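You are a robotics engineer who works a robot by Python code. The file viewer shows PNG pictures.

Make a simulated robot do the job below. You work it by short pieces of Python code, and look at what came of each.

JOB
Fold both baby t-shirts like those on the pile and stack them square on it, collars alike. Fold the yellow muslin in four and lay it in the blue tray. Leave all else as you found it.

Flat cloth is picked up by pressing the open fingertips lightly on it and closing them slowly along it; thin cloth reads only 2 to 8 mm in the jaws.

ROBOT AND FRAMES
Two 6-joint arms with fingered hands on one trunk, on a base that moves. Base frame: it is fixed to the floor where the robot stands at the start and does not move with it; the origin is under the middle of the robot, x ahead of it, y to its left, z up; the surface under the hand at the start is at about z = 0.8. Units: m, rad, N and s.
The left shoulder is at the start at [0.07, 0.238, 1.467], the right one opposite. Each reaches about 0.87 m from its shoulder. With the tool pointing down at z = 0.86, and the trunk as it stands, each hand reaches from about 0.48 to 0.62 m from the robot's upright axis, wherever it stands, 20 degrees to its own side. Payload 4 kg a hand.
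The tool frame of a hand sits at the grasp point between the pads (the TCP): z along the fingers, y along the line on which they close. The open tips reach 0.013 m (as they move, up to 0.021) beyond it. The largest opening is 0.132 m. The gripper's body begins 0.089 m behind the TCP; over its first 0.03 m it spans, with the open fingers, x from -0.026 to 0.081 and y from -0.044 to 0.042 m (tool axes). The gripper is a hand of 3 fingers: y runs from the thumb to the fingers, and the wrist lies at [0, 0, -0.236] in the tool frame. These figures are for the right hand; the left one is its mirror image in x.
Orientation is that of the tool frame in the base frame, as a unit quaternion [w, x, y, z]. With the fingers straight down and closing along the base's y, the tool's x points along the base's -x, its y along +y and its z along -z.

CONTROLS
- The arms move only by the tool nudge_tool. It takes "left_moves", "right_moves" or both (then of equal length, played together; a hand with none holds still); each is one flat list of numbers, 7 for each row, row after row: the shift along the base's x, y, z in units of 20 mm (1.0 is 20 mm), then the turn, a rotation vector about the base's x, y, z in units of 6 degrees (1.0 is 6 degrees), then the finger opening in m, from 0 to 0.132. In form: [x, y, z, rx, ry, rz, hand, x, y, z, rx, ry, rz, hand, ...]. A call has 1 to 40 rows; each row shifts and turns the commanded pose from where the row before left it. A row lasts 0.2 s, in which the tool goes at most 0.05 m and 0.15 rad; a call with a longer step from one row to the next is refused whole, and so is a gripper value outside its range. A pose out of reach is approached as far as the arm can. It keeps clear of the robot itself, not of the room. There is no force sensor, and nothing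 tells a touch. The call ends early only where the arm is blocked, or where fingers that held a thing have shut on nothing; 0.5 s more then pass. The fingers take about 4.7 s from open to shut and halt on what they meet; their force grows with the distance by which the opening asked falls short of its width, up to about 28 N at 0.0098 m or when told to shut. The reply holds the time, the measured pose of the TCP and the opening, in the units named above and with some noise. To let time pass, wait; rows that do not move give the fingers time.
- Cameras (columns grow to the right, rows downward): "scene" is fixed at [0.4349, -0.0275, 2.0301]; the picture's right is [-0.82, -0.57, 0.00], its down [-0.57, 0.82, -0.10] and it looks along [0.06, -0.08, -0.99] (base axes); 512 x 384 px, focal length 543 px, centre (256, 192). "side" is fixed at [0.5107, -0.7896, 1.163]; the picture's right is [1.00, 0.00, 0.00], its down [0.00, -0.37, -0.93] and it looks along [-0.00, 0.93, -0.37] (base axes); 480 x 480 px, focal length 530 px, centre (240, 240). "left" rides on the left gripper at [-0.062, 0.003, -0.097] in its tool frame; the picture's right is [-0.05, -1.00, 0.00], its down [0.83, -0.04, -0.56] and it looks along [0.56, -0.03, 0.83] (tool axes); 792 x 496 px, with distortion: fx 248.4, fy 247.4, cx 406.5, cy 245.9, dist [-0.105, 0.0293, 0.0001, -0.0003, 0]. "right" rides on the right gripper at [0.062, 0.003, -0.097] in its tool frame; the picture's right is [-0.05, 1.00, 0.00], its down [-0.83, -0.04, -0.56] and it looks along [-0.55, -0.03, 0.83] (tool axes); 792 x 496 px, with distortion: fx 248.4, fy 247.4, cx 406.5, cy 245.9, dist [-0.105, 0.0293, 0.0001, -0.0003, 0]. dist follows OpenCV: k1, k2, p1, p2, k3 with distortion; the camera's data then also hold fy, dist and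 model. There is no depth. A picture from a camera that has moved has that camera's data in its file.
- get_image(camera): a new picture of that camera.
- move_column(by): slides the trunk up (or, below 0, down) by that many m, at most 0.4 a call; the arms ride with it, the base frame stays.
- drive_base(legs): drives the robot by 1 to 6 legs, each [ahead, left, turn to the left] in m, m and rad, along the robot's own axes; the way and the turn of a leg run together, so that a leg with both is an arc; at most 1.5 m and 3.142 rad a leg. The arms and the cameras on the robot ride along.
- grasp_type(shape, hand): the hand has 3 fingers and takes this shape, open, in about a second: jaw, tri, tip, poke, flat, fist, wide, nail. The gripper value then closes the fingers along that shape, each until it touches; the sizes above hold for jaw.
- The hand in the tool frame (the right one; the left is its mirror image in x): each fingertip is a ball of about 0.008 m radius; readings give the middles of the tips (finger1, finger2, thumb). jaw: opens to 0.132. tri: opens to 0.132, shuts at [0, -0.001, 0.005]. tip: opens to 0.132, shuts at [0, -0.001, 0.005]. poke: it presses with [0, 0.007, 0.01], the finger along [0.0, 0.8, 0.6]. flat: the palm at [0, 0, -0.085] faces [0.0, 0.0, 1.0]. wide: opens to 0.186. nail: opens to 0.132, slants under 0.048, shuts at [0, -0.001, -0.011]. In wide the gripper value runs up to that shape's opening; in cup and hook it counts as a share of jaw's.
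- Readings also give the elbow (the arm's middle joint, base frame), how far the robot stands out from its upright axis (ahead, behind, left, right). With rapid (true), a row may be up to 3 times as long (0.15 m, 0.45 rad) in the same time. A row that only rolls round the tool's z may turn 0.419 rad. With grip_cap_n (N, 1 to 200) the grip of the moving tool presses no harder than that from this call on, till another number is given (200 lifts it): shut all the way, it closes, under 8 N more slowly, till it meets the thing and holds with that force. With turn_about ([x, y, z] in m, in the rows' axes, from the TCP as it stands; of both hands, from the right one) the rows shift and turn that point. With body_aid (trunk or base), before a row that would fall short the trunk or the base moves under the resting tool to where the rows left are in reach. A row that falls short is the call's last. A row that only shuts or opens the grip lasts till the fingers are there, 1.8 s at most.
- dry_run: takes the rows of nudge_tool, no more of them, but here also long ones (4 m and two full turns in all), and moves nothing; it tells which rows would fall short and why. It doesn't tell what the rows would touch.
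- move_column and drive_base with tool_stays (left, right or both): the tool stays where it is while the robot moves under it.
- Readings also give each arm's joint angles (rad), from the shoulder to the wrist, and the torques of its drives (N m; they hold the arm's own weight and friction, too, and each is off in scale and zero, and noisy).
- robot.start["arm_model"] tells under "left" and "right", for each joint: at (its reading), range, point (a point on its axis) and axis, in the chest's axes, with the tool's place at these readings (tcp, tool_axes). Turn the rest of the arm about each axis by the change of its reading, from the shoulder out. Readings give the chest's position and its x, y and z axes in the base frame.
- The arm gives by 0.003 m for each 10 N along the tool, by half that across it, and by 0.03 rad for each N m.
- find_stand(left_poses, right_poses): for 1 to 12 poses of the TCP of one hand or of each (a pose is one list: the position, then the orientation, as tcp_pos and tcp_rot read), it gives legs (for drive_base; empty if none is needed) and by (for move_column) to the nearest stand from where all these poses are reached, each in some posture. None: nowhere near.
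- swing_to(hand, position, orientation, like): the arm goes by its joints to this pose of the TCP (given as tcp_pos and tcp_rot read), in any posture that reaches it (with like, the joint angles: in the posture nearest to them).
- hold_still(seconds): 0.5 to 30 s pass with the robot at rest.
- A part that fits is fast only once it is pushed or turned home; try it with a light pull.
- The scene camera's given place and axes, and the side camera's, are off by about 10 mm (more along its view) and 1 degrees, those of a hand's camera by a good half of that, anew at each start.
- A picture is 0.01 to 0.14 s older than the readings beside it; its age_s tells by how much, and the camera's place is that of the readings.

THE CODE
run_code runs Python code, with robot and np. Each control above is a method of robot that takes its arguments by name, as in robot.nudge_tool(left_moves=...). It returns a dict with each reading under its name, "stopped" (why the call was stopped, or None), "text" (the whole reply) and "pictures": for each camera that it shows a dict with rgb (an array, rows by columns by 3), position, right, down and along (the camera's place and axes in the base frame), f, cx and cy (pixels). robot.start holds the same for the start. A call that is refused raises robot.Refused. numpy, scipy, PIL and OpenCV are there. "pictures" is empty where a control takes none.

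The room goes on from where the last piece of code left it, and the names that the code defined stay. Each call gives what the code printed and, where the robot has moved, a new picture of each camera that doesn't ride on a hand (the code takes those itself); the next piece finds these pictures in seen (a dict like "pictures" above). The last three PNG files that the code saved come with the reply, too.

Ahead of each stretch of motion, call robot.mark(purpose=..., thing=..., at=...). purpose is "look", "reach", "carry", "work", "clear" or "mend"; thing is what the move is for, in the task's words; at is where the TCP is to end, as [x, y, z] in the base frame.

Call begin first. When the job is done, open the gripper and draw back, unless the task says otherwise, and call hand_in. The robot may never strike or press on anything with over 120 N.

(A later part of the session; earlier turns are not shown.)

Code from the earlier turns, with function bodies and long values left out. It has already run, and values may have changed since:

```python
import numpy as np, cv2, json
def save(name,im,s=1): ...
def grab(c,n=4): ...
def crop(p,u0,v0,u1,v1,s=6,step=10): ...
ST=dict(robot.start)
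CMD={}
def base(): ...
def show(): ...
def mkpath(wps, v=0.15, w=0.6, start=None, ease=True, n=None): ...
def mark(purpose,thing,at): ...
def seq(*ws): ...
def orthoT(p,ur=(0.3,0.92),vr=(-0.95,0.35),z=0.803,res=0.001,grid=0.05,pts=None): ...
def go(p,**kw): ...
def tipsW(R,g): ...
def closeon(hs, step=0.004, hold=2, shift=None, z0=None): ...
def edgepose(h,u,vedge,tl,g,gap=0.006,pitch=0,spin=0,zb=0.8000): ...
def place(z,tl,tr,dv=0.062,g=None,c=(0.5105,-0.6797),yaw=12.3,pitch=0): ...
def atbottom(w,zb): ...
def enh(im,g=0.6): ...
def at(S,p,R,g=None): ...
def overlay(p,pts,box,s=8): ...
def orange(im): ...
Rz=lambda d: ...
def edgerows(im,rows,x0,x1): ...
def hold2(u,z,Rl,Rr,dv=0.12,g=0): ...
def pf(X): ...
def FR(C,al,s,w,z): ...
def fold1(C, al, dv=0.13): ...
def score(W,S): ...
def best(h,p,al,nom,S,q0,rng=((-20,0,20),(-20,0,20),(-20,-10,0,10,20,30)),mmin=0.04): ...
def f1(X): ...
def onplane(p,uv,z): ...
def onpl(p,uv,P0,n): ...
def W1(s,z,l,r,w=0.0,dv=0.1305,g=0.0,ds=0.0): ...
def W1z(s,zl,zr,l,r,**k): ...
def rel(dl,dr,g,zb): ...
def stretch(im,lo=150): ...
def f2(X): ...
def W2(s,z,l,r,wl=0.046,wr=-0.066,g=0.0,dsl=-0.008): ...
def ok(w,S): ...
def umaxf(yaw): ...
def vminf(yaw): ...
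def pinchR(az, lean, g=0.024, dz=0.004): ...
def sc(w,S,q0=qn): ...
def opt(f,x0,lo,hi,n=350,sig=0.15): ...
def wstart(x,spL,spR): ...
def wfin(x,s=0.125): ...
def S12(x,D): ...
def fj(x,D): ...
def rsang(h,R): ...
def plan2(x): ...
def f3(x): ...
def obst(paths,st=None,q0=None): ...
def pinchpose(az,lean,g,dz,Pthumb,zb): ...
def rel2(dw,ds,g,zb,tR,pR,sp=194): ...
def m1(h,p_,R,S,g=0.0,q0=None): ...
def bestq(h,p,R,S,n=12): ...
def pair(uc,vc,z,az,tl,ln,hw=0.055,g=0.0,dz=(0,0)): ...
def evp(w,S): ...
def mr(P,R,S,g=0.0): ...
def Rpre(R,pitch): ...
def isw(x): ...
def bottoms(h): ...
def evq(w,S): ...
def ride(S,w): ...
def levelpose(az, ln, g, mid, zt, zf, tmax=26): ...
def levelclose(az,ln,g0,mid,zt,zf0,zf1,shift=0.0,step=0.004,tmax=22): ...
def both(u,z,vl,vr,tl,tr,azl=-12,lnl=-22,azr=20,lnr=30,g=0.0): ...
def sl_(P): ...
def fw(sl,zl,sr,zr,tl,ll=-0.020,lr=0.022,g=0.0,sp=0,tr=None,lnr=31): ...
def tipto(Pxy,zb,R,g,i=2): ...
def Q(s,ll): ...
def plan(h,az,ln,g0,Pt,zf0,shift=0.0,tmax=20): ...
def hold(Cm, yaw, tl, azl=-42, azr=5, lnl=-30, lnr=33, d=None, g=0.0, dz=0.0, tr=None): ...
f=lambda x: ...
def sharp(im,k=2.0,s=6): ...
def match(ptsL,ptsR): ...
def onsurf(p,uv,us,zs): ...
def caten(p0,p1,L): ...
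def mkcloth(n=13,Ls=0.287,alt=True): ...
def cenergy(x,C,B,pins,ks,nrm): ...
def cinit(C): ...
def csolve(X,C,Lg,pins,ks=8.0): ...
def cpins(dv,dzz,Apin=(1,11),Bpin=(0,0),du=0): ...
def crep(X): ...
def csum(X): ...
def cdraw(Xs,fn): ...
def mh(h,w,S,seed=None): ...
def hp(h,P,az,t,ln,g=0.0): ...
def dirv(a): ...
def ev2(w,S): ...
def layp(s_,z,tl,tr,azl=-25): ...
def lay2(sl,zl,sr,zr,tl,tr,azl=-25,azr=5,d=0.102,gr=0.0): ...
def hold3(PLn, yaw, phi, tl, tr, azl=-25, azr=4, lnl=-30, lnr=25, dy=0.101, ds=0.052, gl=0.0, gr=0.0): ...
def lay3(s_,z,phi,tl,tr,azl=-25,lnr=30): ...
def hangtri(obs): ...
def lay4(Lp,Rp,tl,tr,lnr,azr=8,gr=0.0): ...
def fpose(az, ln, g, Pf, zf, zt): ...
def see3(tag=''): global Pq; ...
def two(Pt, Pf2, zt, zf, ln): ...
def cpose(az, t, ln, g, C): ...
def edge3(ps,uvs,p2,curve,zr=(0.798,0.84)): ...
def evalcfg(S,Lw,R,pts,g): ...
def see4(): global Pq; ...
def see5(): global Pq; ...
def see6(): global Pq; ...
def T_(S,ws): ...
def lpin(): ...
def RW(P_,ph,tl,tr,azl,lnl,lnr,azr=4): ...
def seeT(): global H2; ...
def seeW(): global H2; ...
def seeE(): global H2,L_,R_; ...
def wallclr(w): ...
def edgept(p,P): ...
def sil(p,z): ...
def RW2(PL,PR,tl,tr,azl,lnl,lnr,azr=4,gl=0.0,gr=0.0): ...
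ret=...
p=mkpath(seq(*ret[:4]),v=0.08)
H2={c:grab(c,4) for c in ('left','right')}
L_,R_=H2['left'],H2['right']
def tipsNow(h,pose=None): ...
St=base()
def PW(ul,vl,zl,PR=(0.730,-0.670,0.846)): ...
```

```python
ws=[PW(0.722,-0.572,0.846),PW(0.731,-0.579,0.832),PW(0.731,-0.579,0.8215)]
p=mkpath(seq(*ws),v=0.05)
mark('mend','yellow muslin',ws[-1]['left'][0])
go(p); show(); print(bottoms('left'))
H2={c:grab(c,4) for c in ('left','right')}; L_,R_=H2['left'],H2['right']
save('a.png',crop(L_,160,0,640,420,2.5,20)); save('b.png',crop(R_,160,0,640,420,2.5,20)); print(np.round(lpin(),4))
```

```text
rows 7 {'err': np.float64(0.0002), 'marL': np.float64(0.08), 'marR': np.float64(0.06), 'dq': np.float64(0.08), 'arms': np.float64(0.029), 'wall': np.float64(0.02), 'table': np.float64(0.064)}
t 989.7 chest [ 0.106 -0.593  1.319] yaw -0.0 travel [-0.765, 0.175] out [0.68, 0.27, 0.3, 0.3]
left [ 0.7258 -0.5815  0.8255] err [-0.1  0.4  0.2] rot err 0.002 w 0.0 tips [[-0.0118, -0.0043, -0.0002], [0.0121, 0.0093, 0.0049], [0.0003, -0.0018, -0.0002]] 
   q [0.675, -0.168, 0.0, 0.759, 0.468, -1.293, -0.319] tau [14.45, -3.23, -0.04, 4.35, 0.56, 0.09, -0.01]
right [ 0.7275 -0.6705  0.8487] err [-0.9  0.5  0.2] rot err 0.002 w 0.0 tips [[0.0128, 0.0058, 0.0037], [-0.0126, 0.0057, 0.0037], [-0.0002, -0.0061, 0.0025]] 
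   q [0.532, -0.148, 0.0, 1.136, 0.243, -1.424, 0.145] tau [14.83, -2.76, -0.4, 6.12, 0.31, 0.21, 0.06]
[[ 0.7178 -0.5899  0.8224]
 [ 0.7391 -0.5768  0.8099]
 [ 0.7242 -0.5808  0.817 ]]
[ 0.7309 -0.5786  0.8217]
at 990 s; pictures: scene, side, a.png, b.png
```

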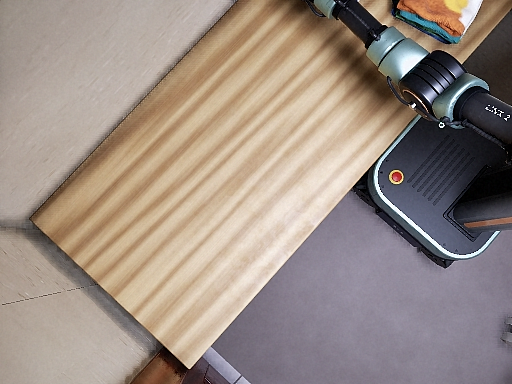

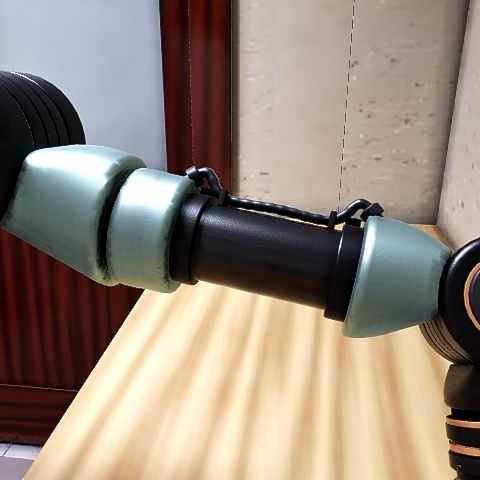

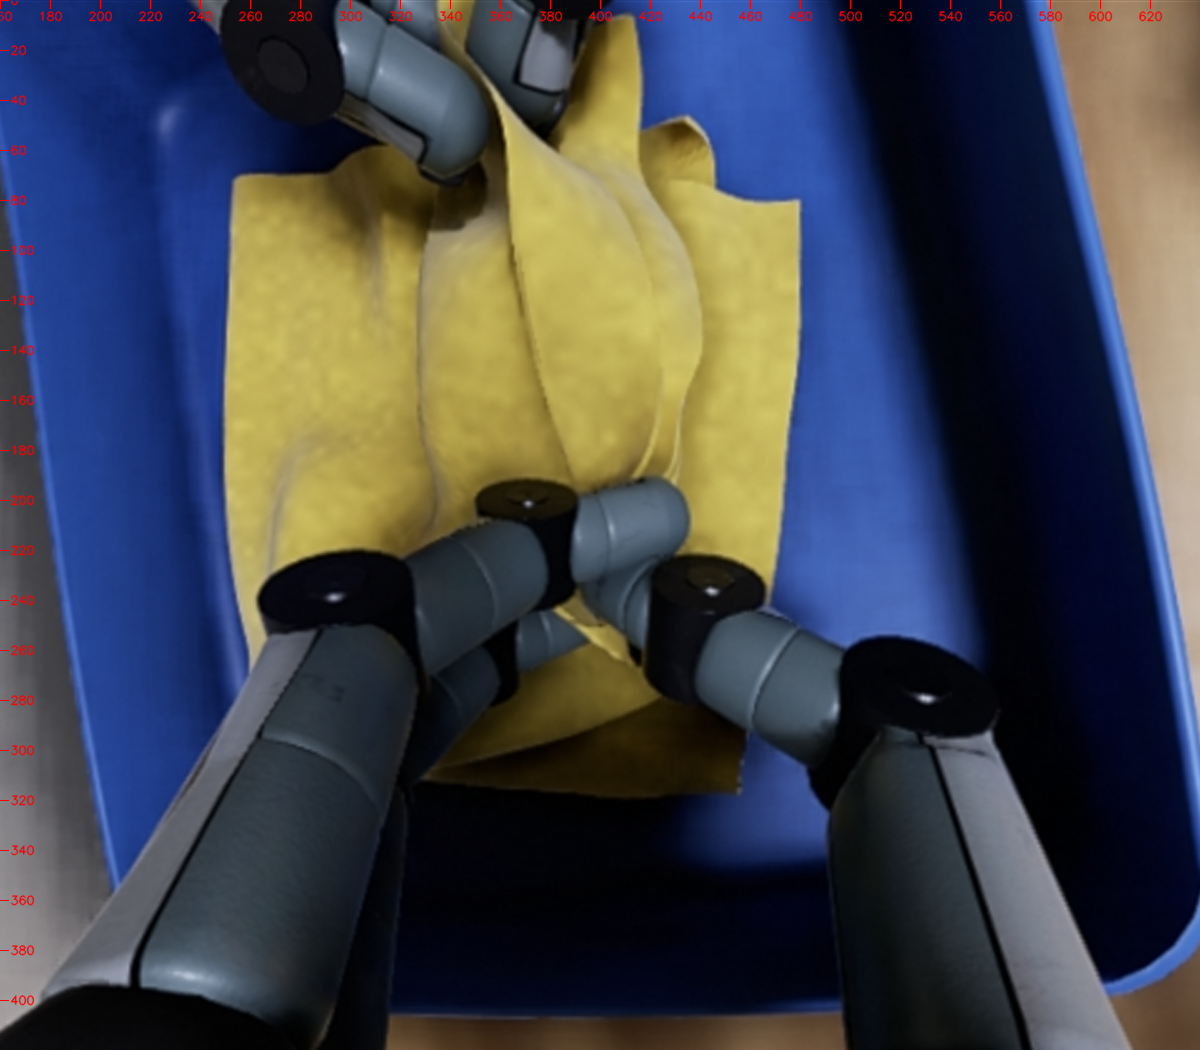

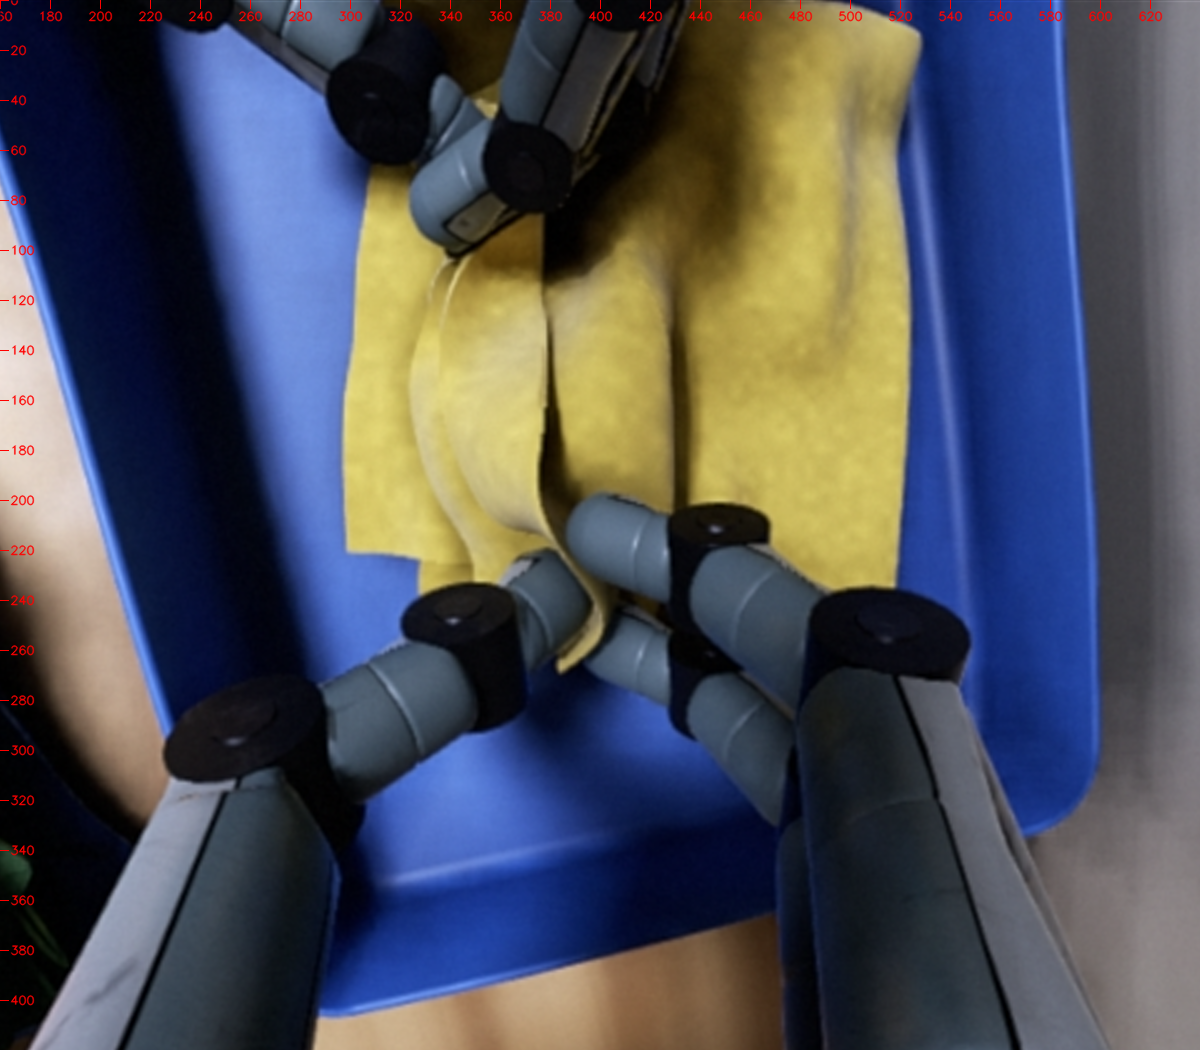

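```python
p=mkpath(seq(PW(0.731,-0.579,0.8172)),v=0.03)
go(p); show(); print(bottoms('left'))
```

```text
rows 2 {'err': np.float64(0.0001), 'marL': np.float64(0.11), 'marR': np.float64(0.09), 'dq': np.float64(0.01), 'arms': np.float64(0.032), 'wall': np.float64(0.02), 'table': np.float64(0.059)}
t 990.4 chest [ 0.105 -0.593  1.32 ] yaw -0.0 travel [-0.765, 0.175] out [0.68, 0.27, 0.3, 0.3]
left [ 0.7258 -0.5815  0.8236] err [-0.1  0.4  2.6] rot err 0.008 w 0.0 tips [[-0.0118, -0.0043, -0.0002], [0.0121, 0.0093, 0.0049], [0.0003, -0.0018, -0.0002]] 
   q [0.677, -0.166, 0.0, 0.749, 0.471, -1.283, -0.325] tau [13.21, -0.91, 0.02, 3.26, -0.12, 0.02, 0.05]
right [ 0.7271 -0.6705  0.8488] err [-1.3  0.5  0.3] rot err 0.002 w 0.0 tips [[0.0128, 0.0058, 0.0037], [-0.0126, 0.0057, 0.0037], [-0.0002, -0.0061, 0.0025]] 
   q [0.532, -0.15, 0.0, 1.134, 0.243, -1.424, 0.145] tau [14.8, -2.68, -0.23, 6.09, 0.34, 0.26, 0.07]
[[ 0.7178 -0.5899  0.8205]
 [ 0.7392 -0.5767  0.8081]
 [ 0.7242 -0.5808  0.8151]]
at 990 s; pictures: scene, side
```

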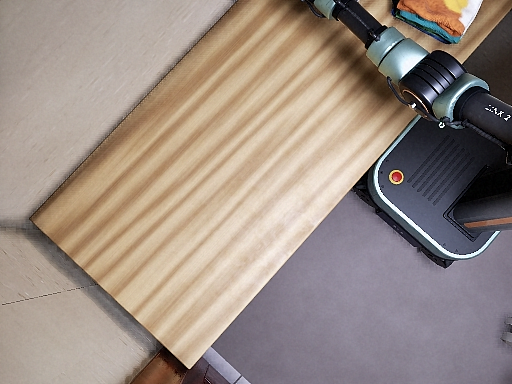

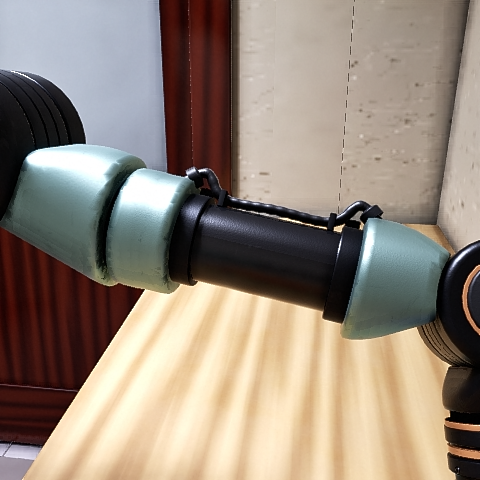

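```python
L0=grab('left',4); R0=grab('right',4)
p=mkpath(seq(PW(0.728,-0.579,0.8166),PW(0.711,-0.578,0.8166,(0.724,-0.669,0.846))),v=0.025)
mark('mend','yellow muslin',p['left'][-1][0])
go(p); show(); print(bottoms('left'))
H2={c:grab(c,4) for c in ('left','right')}; L_,R_=H2['left'],H2['right']
save('a.png',np.vstack([np.hstack([orthoT(c,(0.63,0.87),(-0.76,-0.50),0.812,0.0004,0.02) for c in cs]) for cs in ((L0,R0),(L_,R_))]))
```

```text
Traceback (most recent call last):
  File "code457", line 3, in RW2
    return {'left':hp('left',PL,azl,tl,lnl,gl),'right':hp('right',PR,azr,tr,lnr,gr)}
                   ~~^^^^^^^^^^^^^^^^^^^^^^^^^
  File "code338", line 5, in hp
    R=Rg(az,t,ln); return (np.array(P,float)-R@KP[h],R,g)
  File "code39", line 4, in Rg
    return Rot.from_euler('z',az,degrees=True).as_matrix()@Rtool(-90,tilt,lean)
                                                           ~~~~~^^^^^^^^^^^^^^^
  File "code6", line 38, in Rtool
    return Rot.from_euler('x',roll,degrees=True).as_matrix()@Rot.from_euler('y',-pitch,degrees=True).as_matrix()@Rot.from_euler('z',yaw,degrees=True).as_matrix()@R0
           ~~~~~~~~~~~~~~~~~~~~~~~~~~~~~~~~~~~~~~~~~~~~~~~~~~~~~~~~~~~~~~~~~~~~~~~~~~~~~~~~~~~~~~~~~~~~~~~~~~~~~~~~~~~~~~~~~~~~~~~~~~~~~~~~~~~~~~~~~~~~~~~~~~~~~~^~~
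ValueError: matmul: Input operand 1 does not have enough dimensions (has 0, gufunc core with signature (n?,k),(k,m?)->(n?,m?) requires 1)
at 990 s; pictures: none, as the robot has not moved
```

```python
Rb4=R0; Lb4=L0
R0=np.diag([-1.,1.,-1.])
w=PW(0.731,-0.579,0.8172)
for h in w: print(np.abs(w[h][1]-CMD[h][1]).max(), np.abs(w[h][0]-CMD[h][0]).max())
import re
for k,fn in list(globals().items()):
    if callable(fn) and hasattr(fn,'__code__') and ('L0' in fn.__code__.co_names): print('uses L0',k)
```

```text
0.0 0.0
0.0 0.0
at 990 s; pictures: none, as the robot has not moved
```

```python
p=mkpath(seq(PW(0.728,-0.579,0.8166),PW(0.711,-0.578,0.8166,(0.724,-0.669,0.846))),v=0.025)
mark('mend','yellow muslin',p['left'][-1][0])
go(p); show(); print(bottoms('left'))
H2={c:grab(c,4) for c in ('left','right')}; L_,R_=H2['left'],H2['right']
save('a.png',np.vstack([np.hstack([orthoT(c,(0.63,0.87),(-0.76,-0.50),0.812,0.0004,0.02) for c in cs]) for cs in ((Lb4,Rb4),(L_,R_))]))
```

```text
rows 6 {'err': np.float64(0.0002), 'marL': np.float64(0.08), 'marR': np.float64(0.07), 'dq': np.float64(0.04), 'arms': np.float64(0.033), 'wall': np.float64(0.02), 'table': np.float64(0.059)}
t 992.0 chest [ 0.105 -0.593  1.319] yaw -0.0 travel [-0.765, 0.175] out [0.66, 0.27, 0.3, 0.3]
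left [ 0.7073 -0.5803  0.8236] err [1.3 0.7 3.2] rot err 0.009 w 0.0 tips [[-0.0118, -0.0043, -0.0002], [0.0121, 0.0093, 0.0049], [0.0003, -0.0018, -0.0002]] 
   q [0.576, -0.175, 0.0, 0.916, 0.445, -1.342, -0.3] tau [10.66, -3.1, -0.28, 3.23, -0.04, -0.36, 0.13]
right [ 0.7214 -0.6692  0.8488] err [-0.9  0.8  0.3] rot err 0.002 w 0.0 tips [[0.0128, 0.0058, 0.0037], [-0.0126, 0.0057, 0.0037], [-0.0002, -0.0061, 0.0025]] 
   q [0.511, -0.155, 0.0, 1.169, 0.236, -1.436, 0.147] tau [14.27, -3.35, -0.21, 6.78, 0.26, 0.14, 0.1]
[[ 0.6992 -0.5886  0.8205]
 [ 0.7206 -0.5755  0.8081]
 [ 0.7057 -0.5795  0.8151]]
at 992 s; pictures: scene, side, a.png
```

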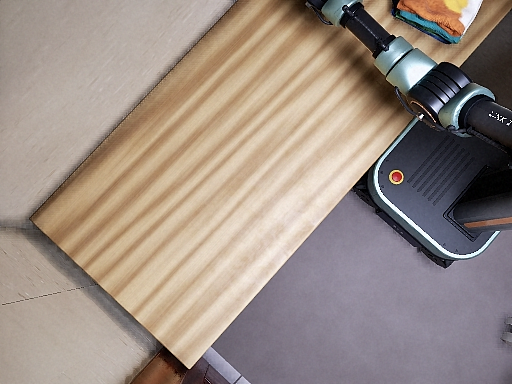

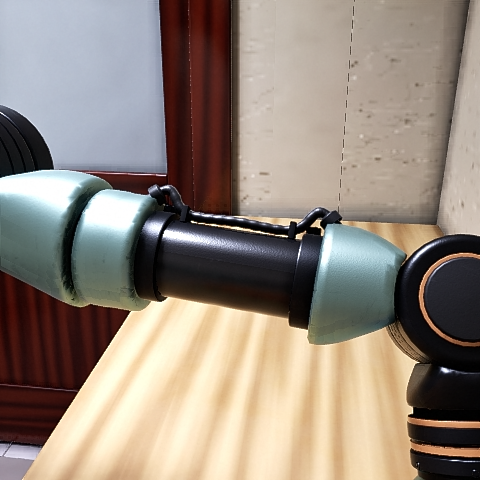

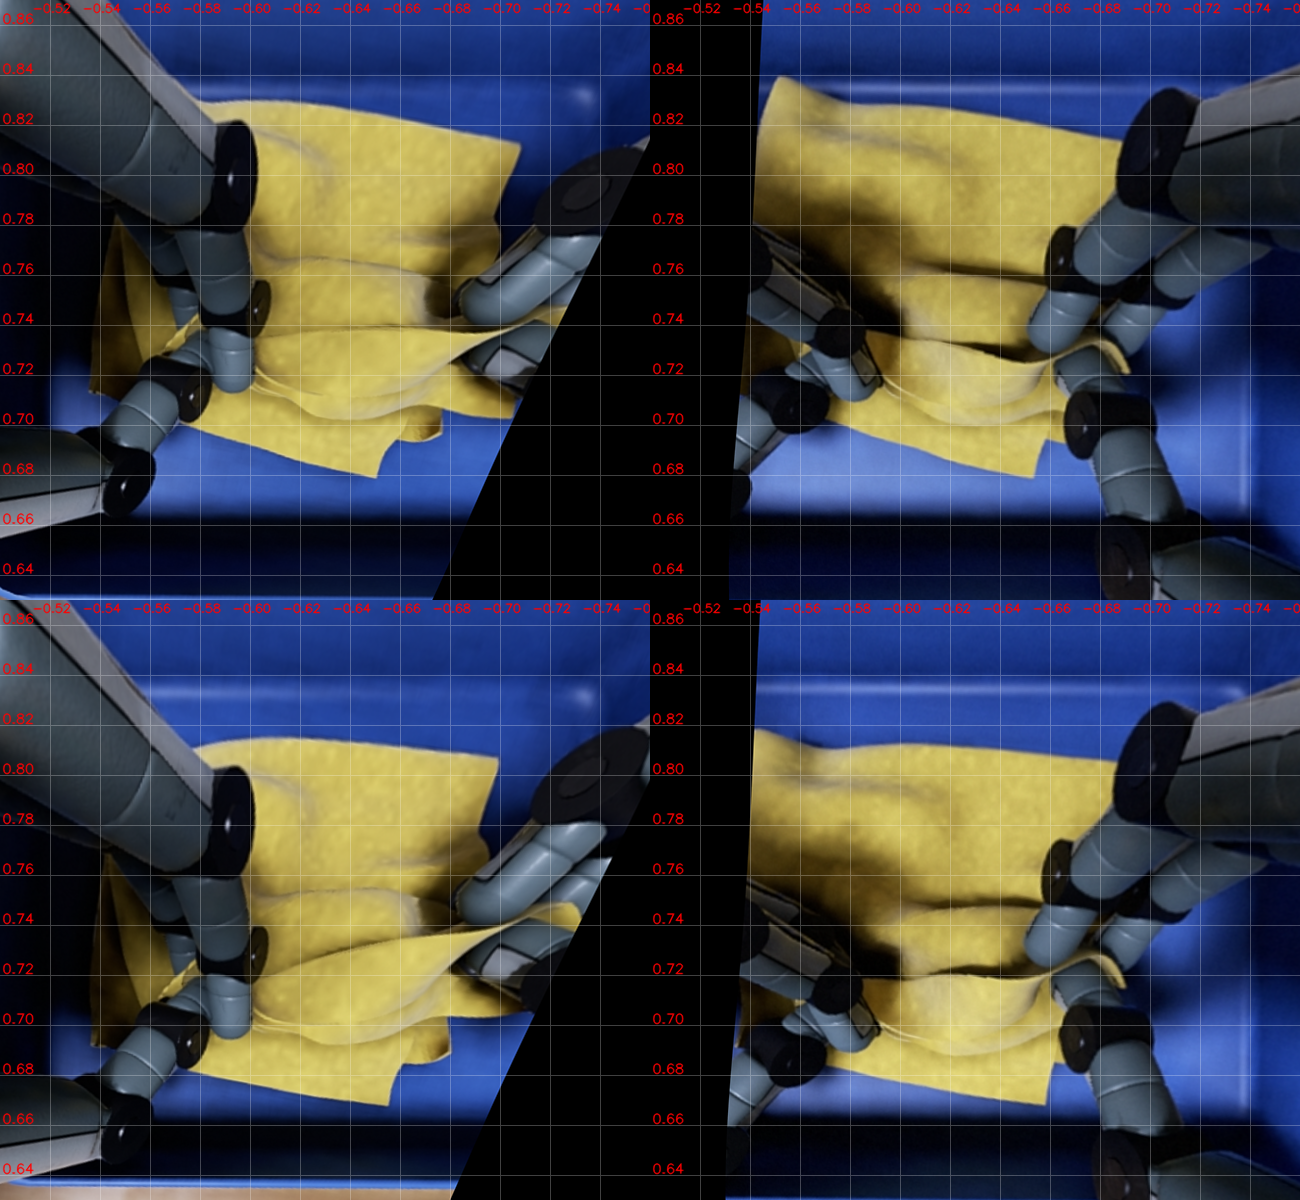

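```python
ws=[RW2((0.713,-0.576,0.838),(0.726,-0.670,0.850),18,11,-23,-30,23,-3),
    RW2((0.735,-0.571,0.905),(0.748,-0.674,0.886),23,16,-28,-30,25,0),
    RW2((0.770,-0.570,0.965),(0.773,-0.673,0.930),30,22,-35,-30,29,1),
    RW2((0.802,-0.570,0.998),(0.796,-0.673,0.960),35,27,-40,-30,31,2)]
p=mkpath(seq(*ws),v=0.09); print(len(p['left']),obst(p))
mark('mend','yellow muslin',ws[-1]['left'][0])
go(p); seeE()
save('a.png',crop(L_,340,20,680,340,3,20))
for c,n in ((L_,'b.png'),(R_,'c.png')):
    save(n,orthoT(c,(0.64,0.86),(-0.76,-0.50),0.812,0.00025,0.02))
```

```text
13 {'pile': 0.069, 'tray': 0.019}
rows 13 {'err': np.float64(0.0002), 'marL': np.float64(0.07), 'marR': np.float64(0.08), 'dq': np.float64(0.07), 'arms': np.float64(0.036), 'wall': np.float64(0.02), 'table': np.float64(0.067)}
[ 0.8014 -0.569   0.9986]
at 995 s; pictures: scene, side, a.png, b.png, c.png
```

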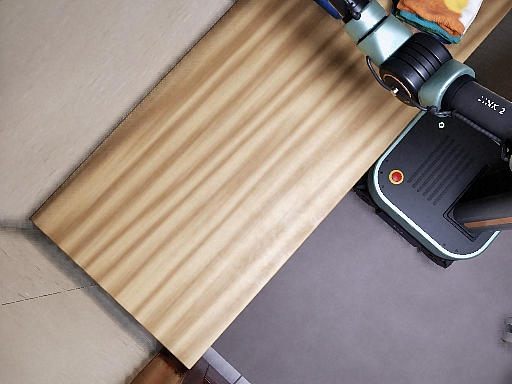

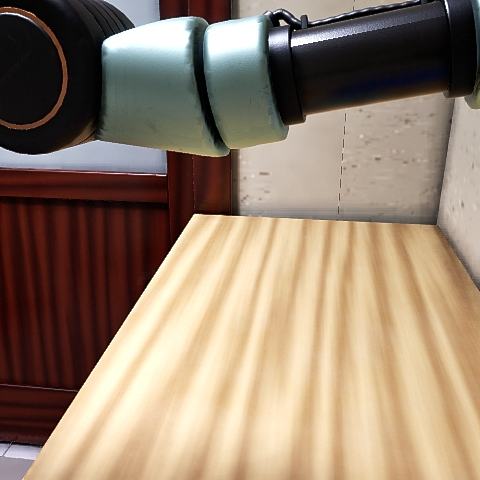

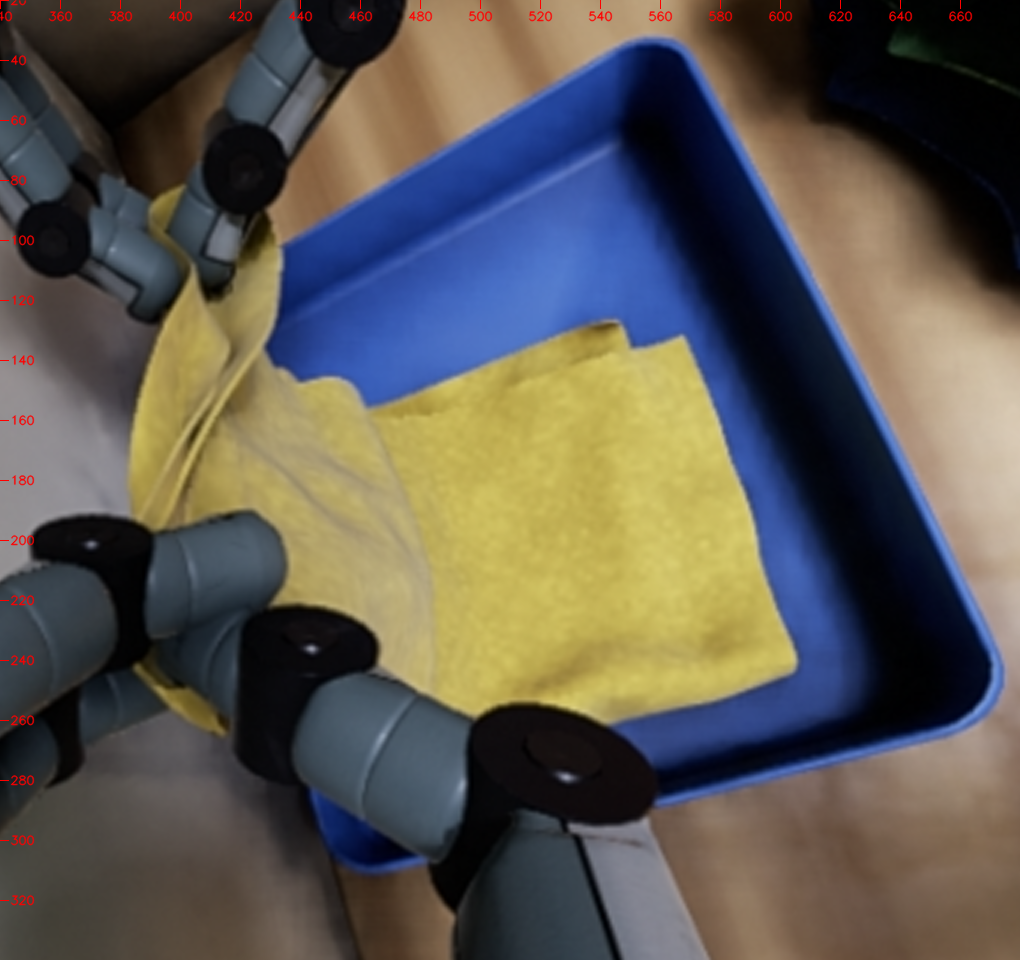

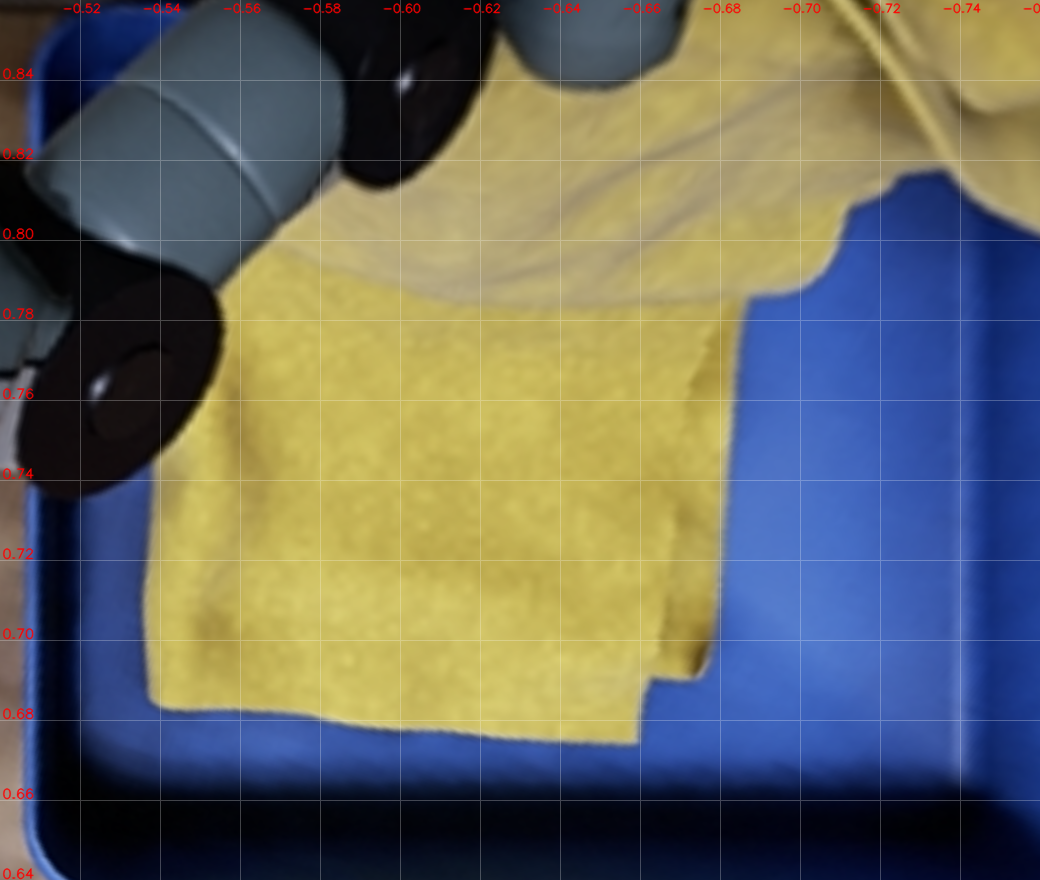

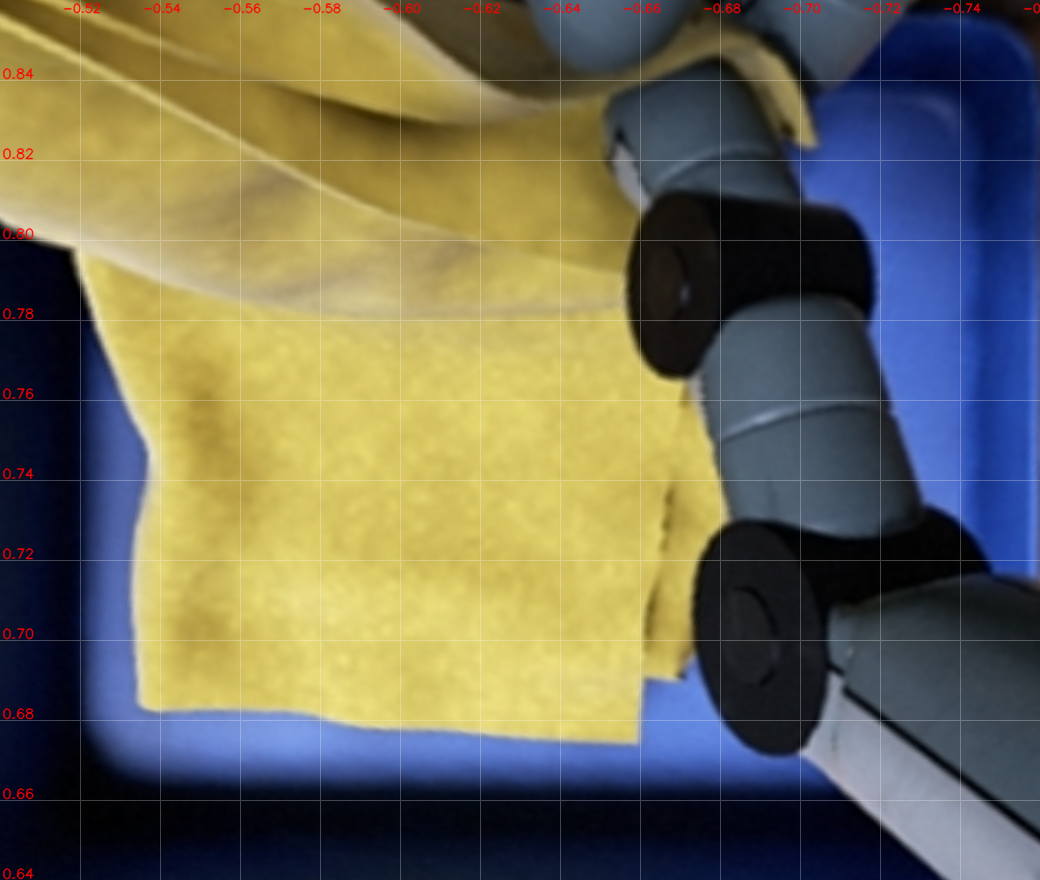

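```python
ws=[RW2((0.820,-0.570,0.986),(0.820,-0.677,0.967),38,31,-41,-30,32,2),
    RW2((0.816,-0.569,0.962),(0.816,-0.676,0.941),38,31,-40,-30,31,2)]
p=mkpath(seq(*ws),v=0.06); print(len(p['left']),obst(p))
mark('work','yellow muslin',ws[-1]['left'][0])
go(p); seeE()
save('a.png',crop(L_,340,0,680,320,3,20))
for c,n in ((L_,'b.png'),(R_,'c.png')):
    save(n,orthoT(c,(0.64,0.86),(-0.76,-0.50),0.812,0.00025,0.02))
```

```text
6 {'pile': 0.115, 'tray': 0.079}
rows 6 {'err': np.float64(0.0002), 'marL': np.float64(0.21), 'marR': np.float64(0.16), 'dq': np.float64(0.08), 'arms': np.float64(0.067), 'wall': np.float64(0.021), 'table': np.float64(0.173)}
[ 0.8159 -0.5685  0.9621]
at 997 s; pictures: scene, side, a.png, b.png, c.png
```

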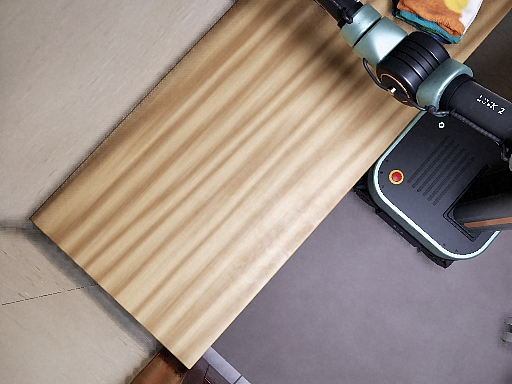

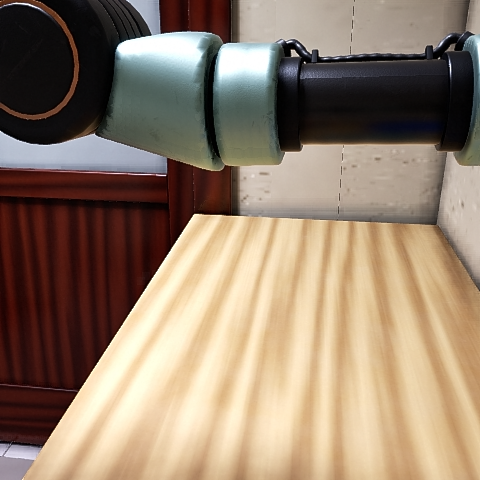

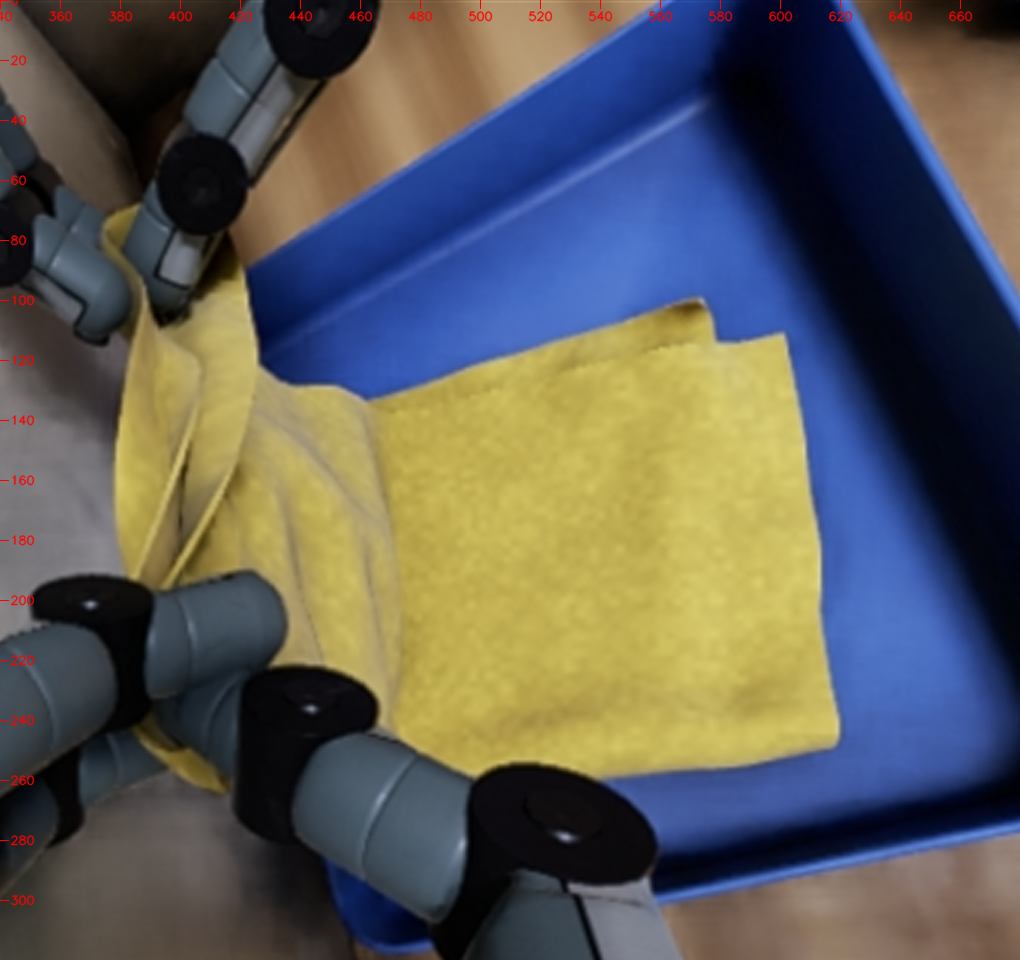

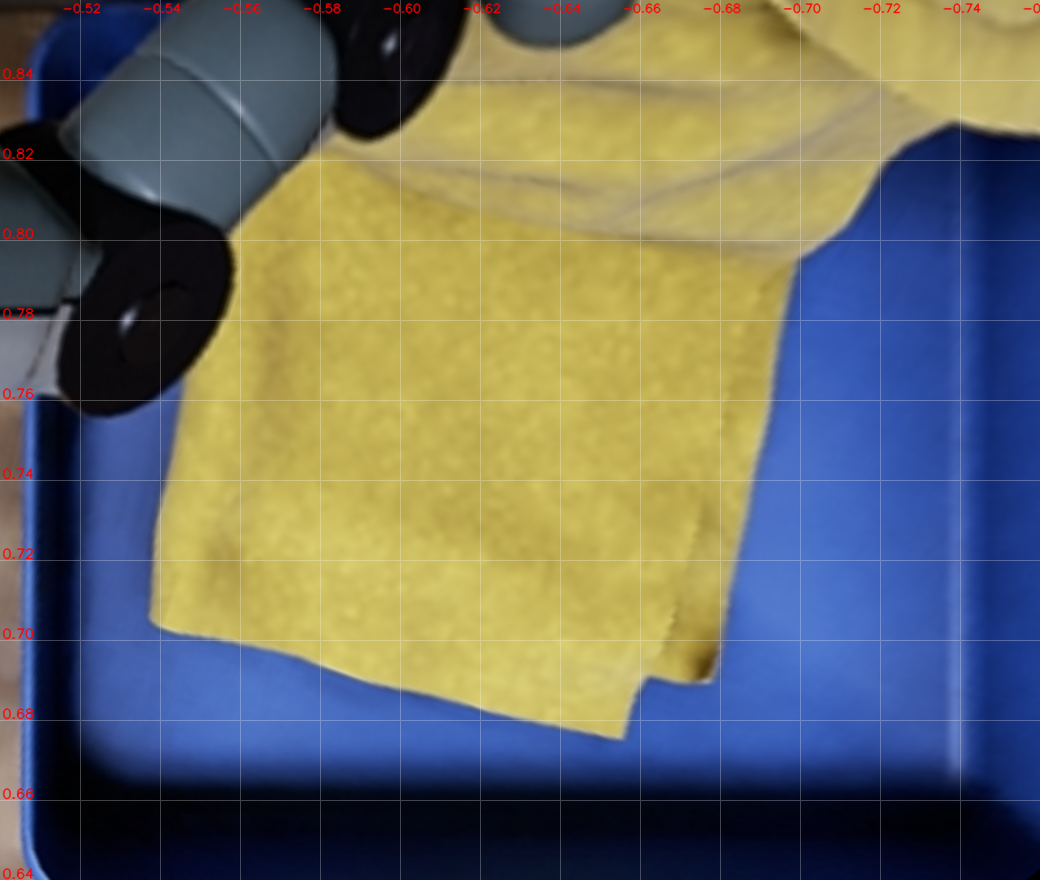

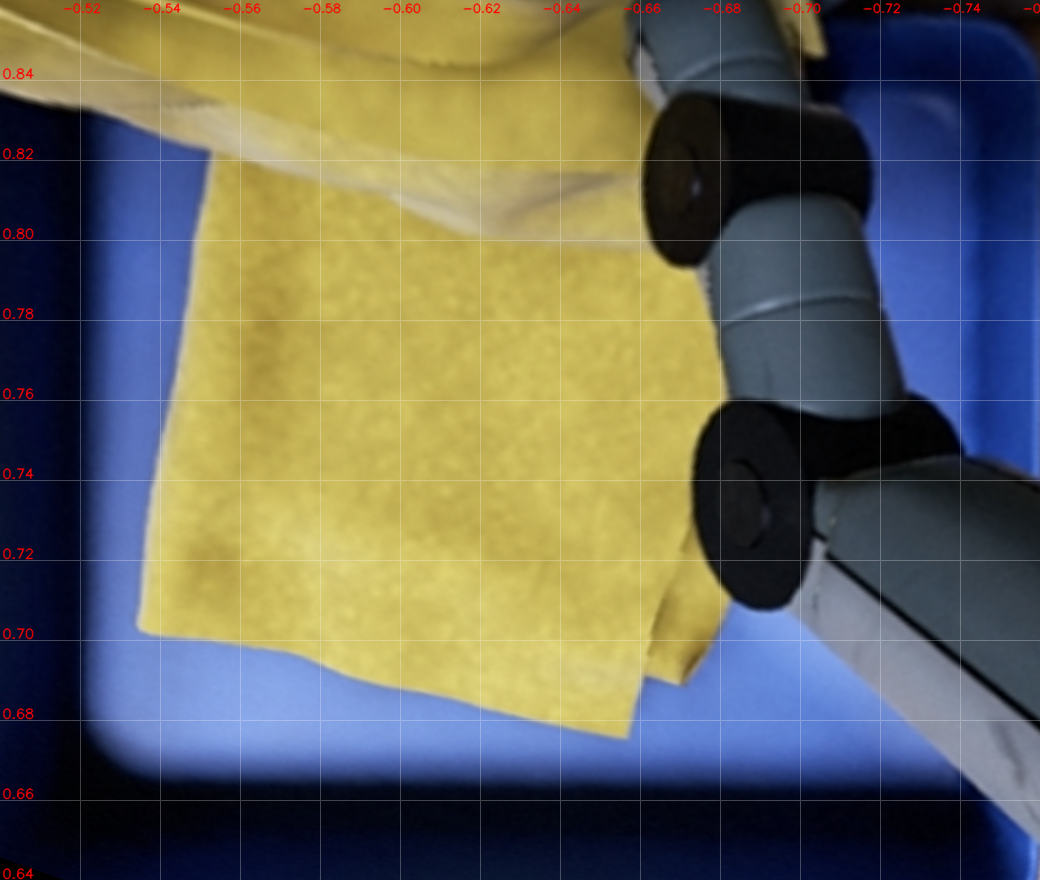

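```python
ws=[RW2((0.806,-0.567,0.972),(0.806,-0.669,0.931),36,29,-39,-30,31,3)]
p=mkpath(seq(*ws),v=0.04); print(len(p['left']),obst(p))
mark('mend','yellow muslin',ws[-1]['left'][0])
go(p); seeE()
save('a.png',crop(L_,340,0,680,320,3,20))
for c,n in ((L_,'b.png'),(R_,'c.png')):
    save(n,orthoT(c,(0.64,0.86),(-0.76,-0.50),0.812,0.00025,0.02))
```

```text
3 {'pile': 0.112, 'tray': 0.071}
rows 3 {'err': np.float64(0.0001), 'marL': np.float64(0.21), 'marR': np.float64(0.15), 'dq': np.float64(0.06), 'arms': np.float64(0.068), 'wall': np.float64(0.02), 'table': np.float64(0.164)}
[ 0.8051 -0.5669  0.9719]
at 998 s; pictures: scene, side, a.png, b.png, c.png
```

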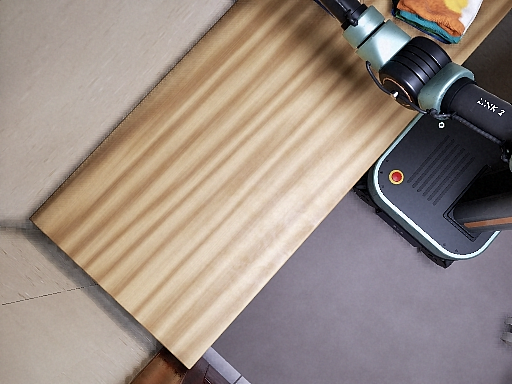

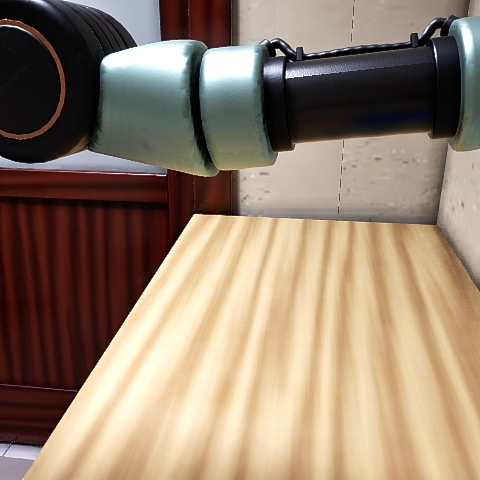

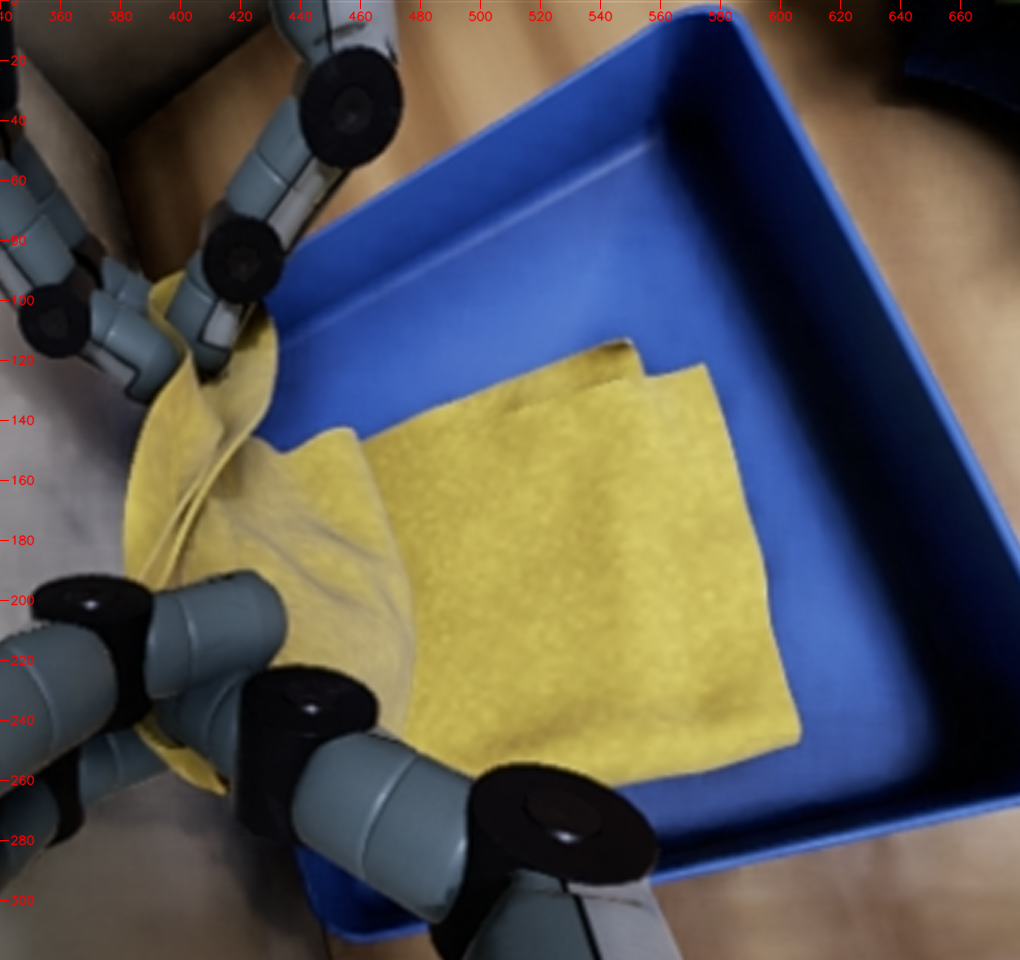

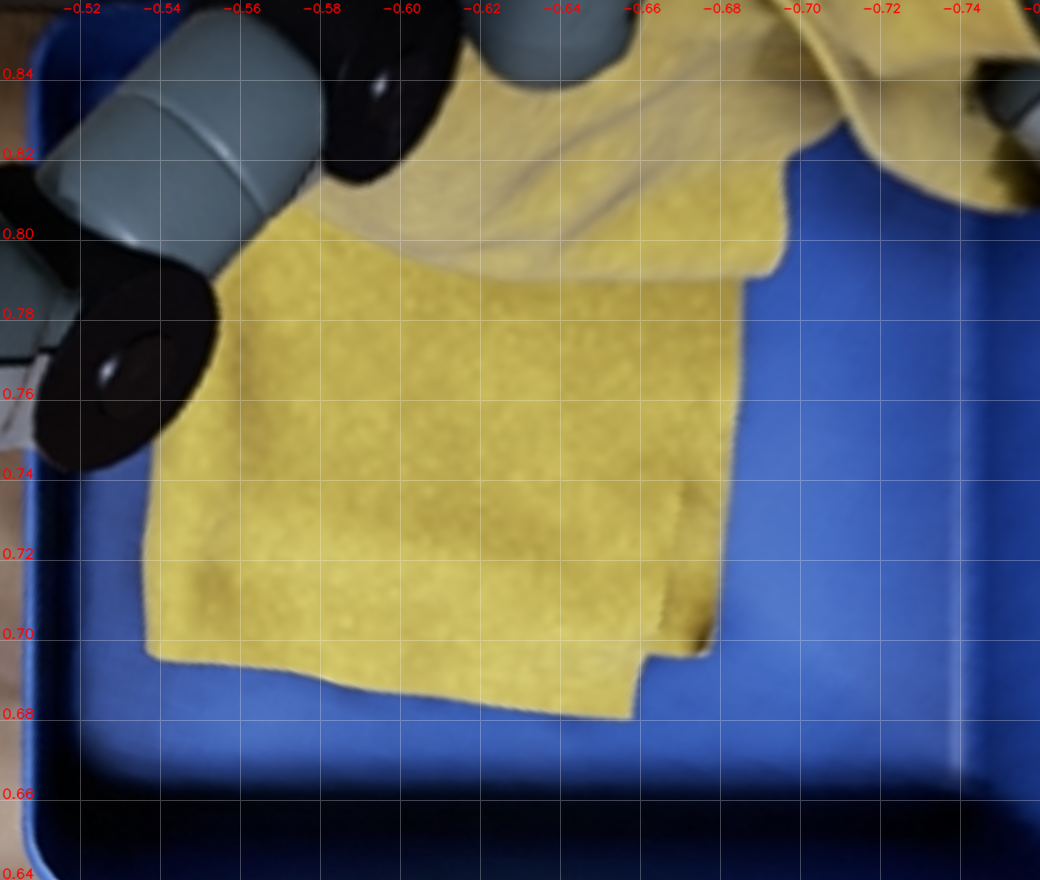

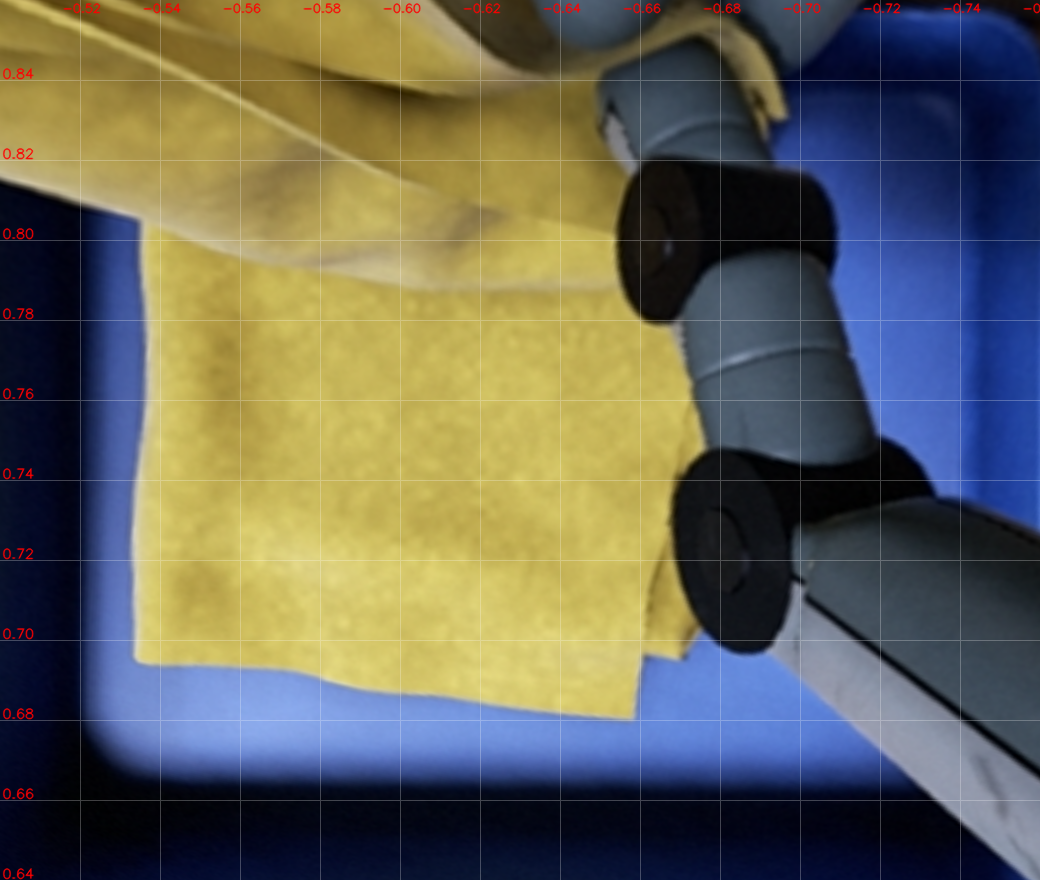

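```python
v=-0.563
ws=[RW((0.800,-0.565,0.948),84,34,26,-37,-30,30,2),RW((0.779,v,0.921),66,29,22,-33,-30,28,1),RW((0.742,v,0.889),44,22,15,-27,-30,25,0)]
p=mkpath(seq(*ws),v=0.06); print(len(p['left']),obst(p))
mark('work','yellow muslin',ws[-1]['left'][0])
go(p)
H2={c:grab(c,4) for c in ('left','right')}; L_,R_=H2['left'],H2['right']
save('a.png',crop(L_,240,20,560,330,3.5,20))
for c,n in ((L_,'b.png'),(R_,'c.png')):
    save(n,orthoT(c,(0.64,0.86),(-0.76,-0.50),0.815,0.00025,0.02))
```

```text
10 {'pile': 0.107, 'tray': 0.038}
rows 10 {'err': np.float64(0.0002), 'marL': np.float64(0.13), 'marR': np.float64(0.14), 'dq': np.float64(0.04), 'arms': np.float64(0.059), 'wall': np.float64(0.02), 'table': np.float64(0.108)}
at 1001 s; pictures: scene, side, a.png, b.png, c.png
```

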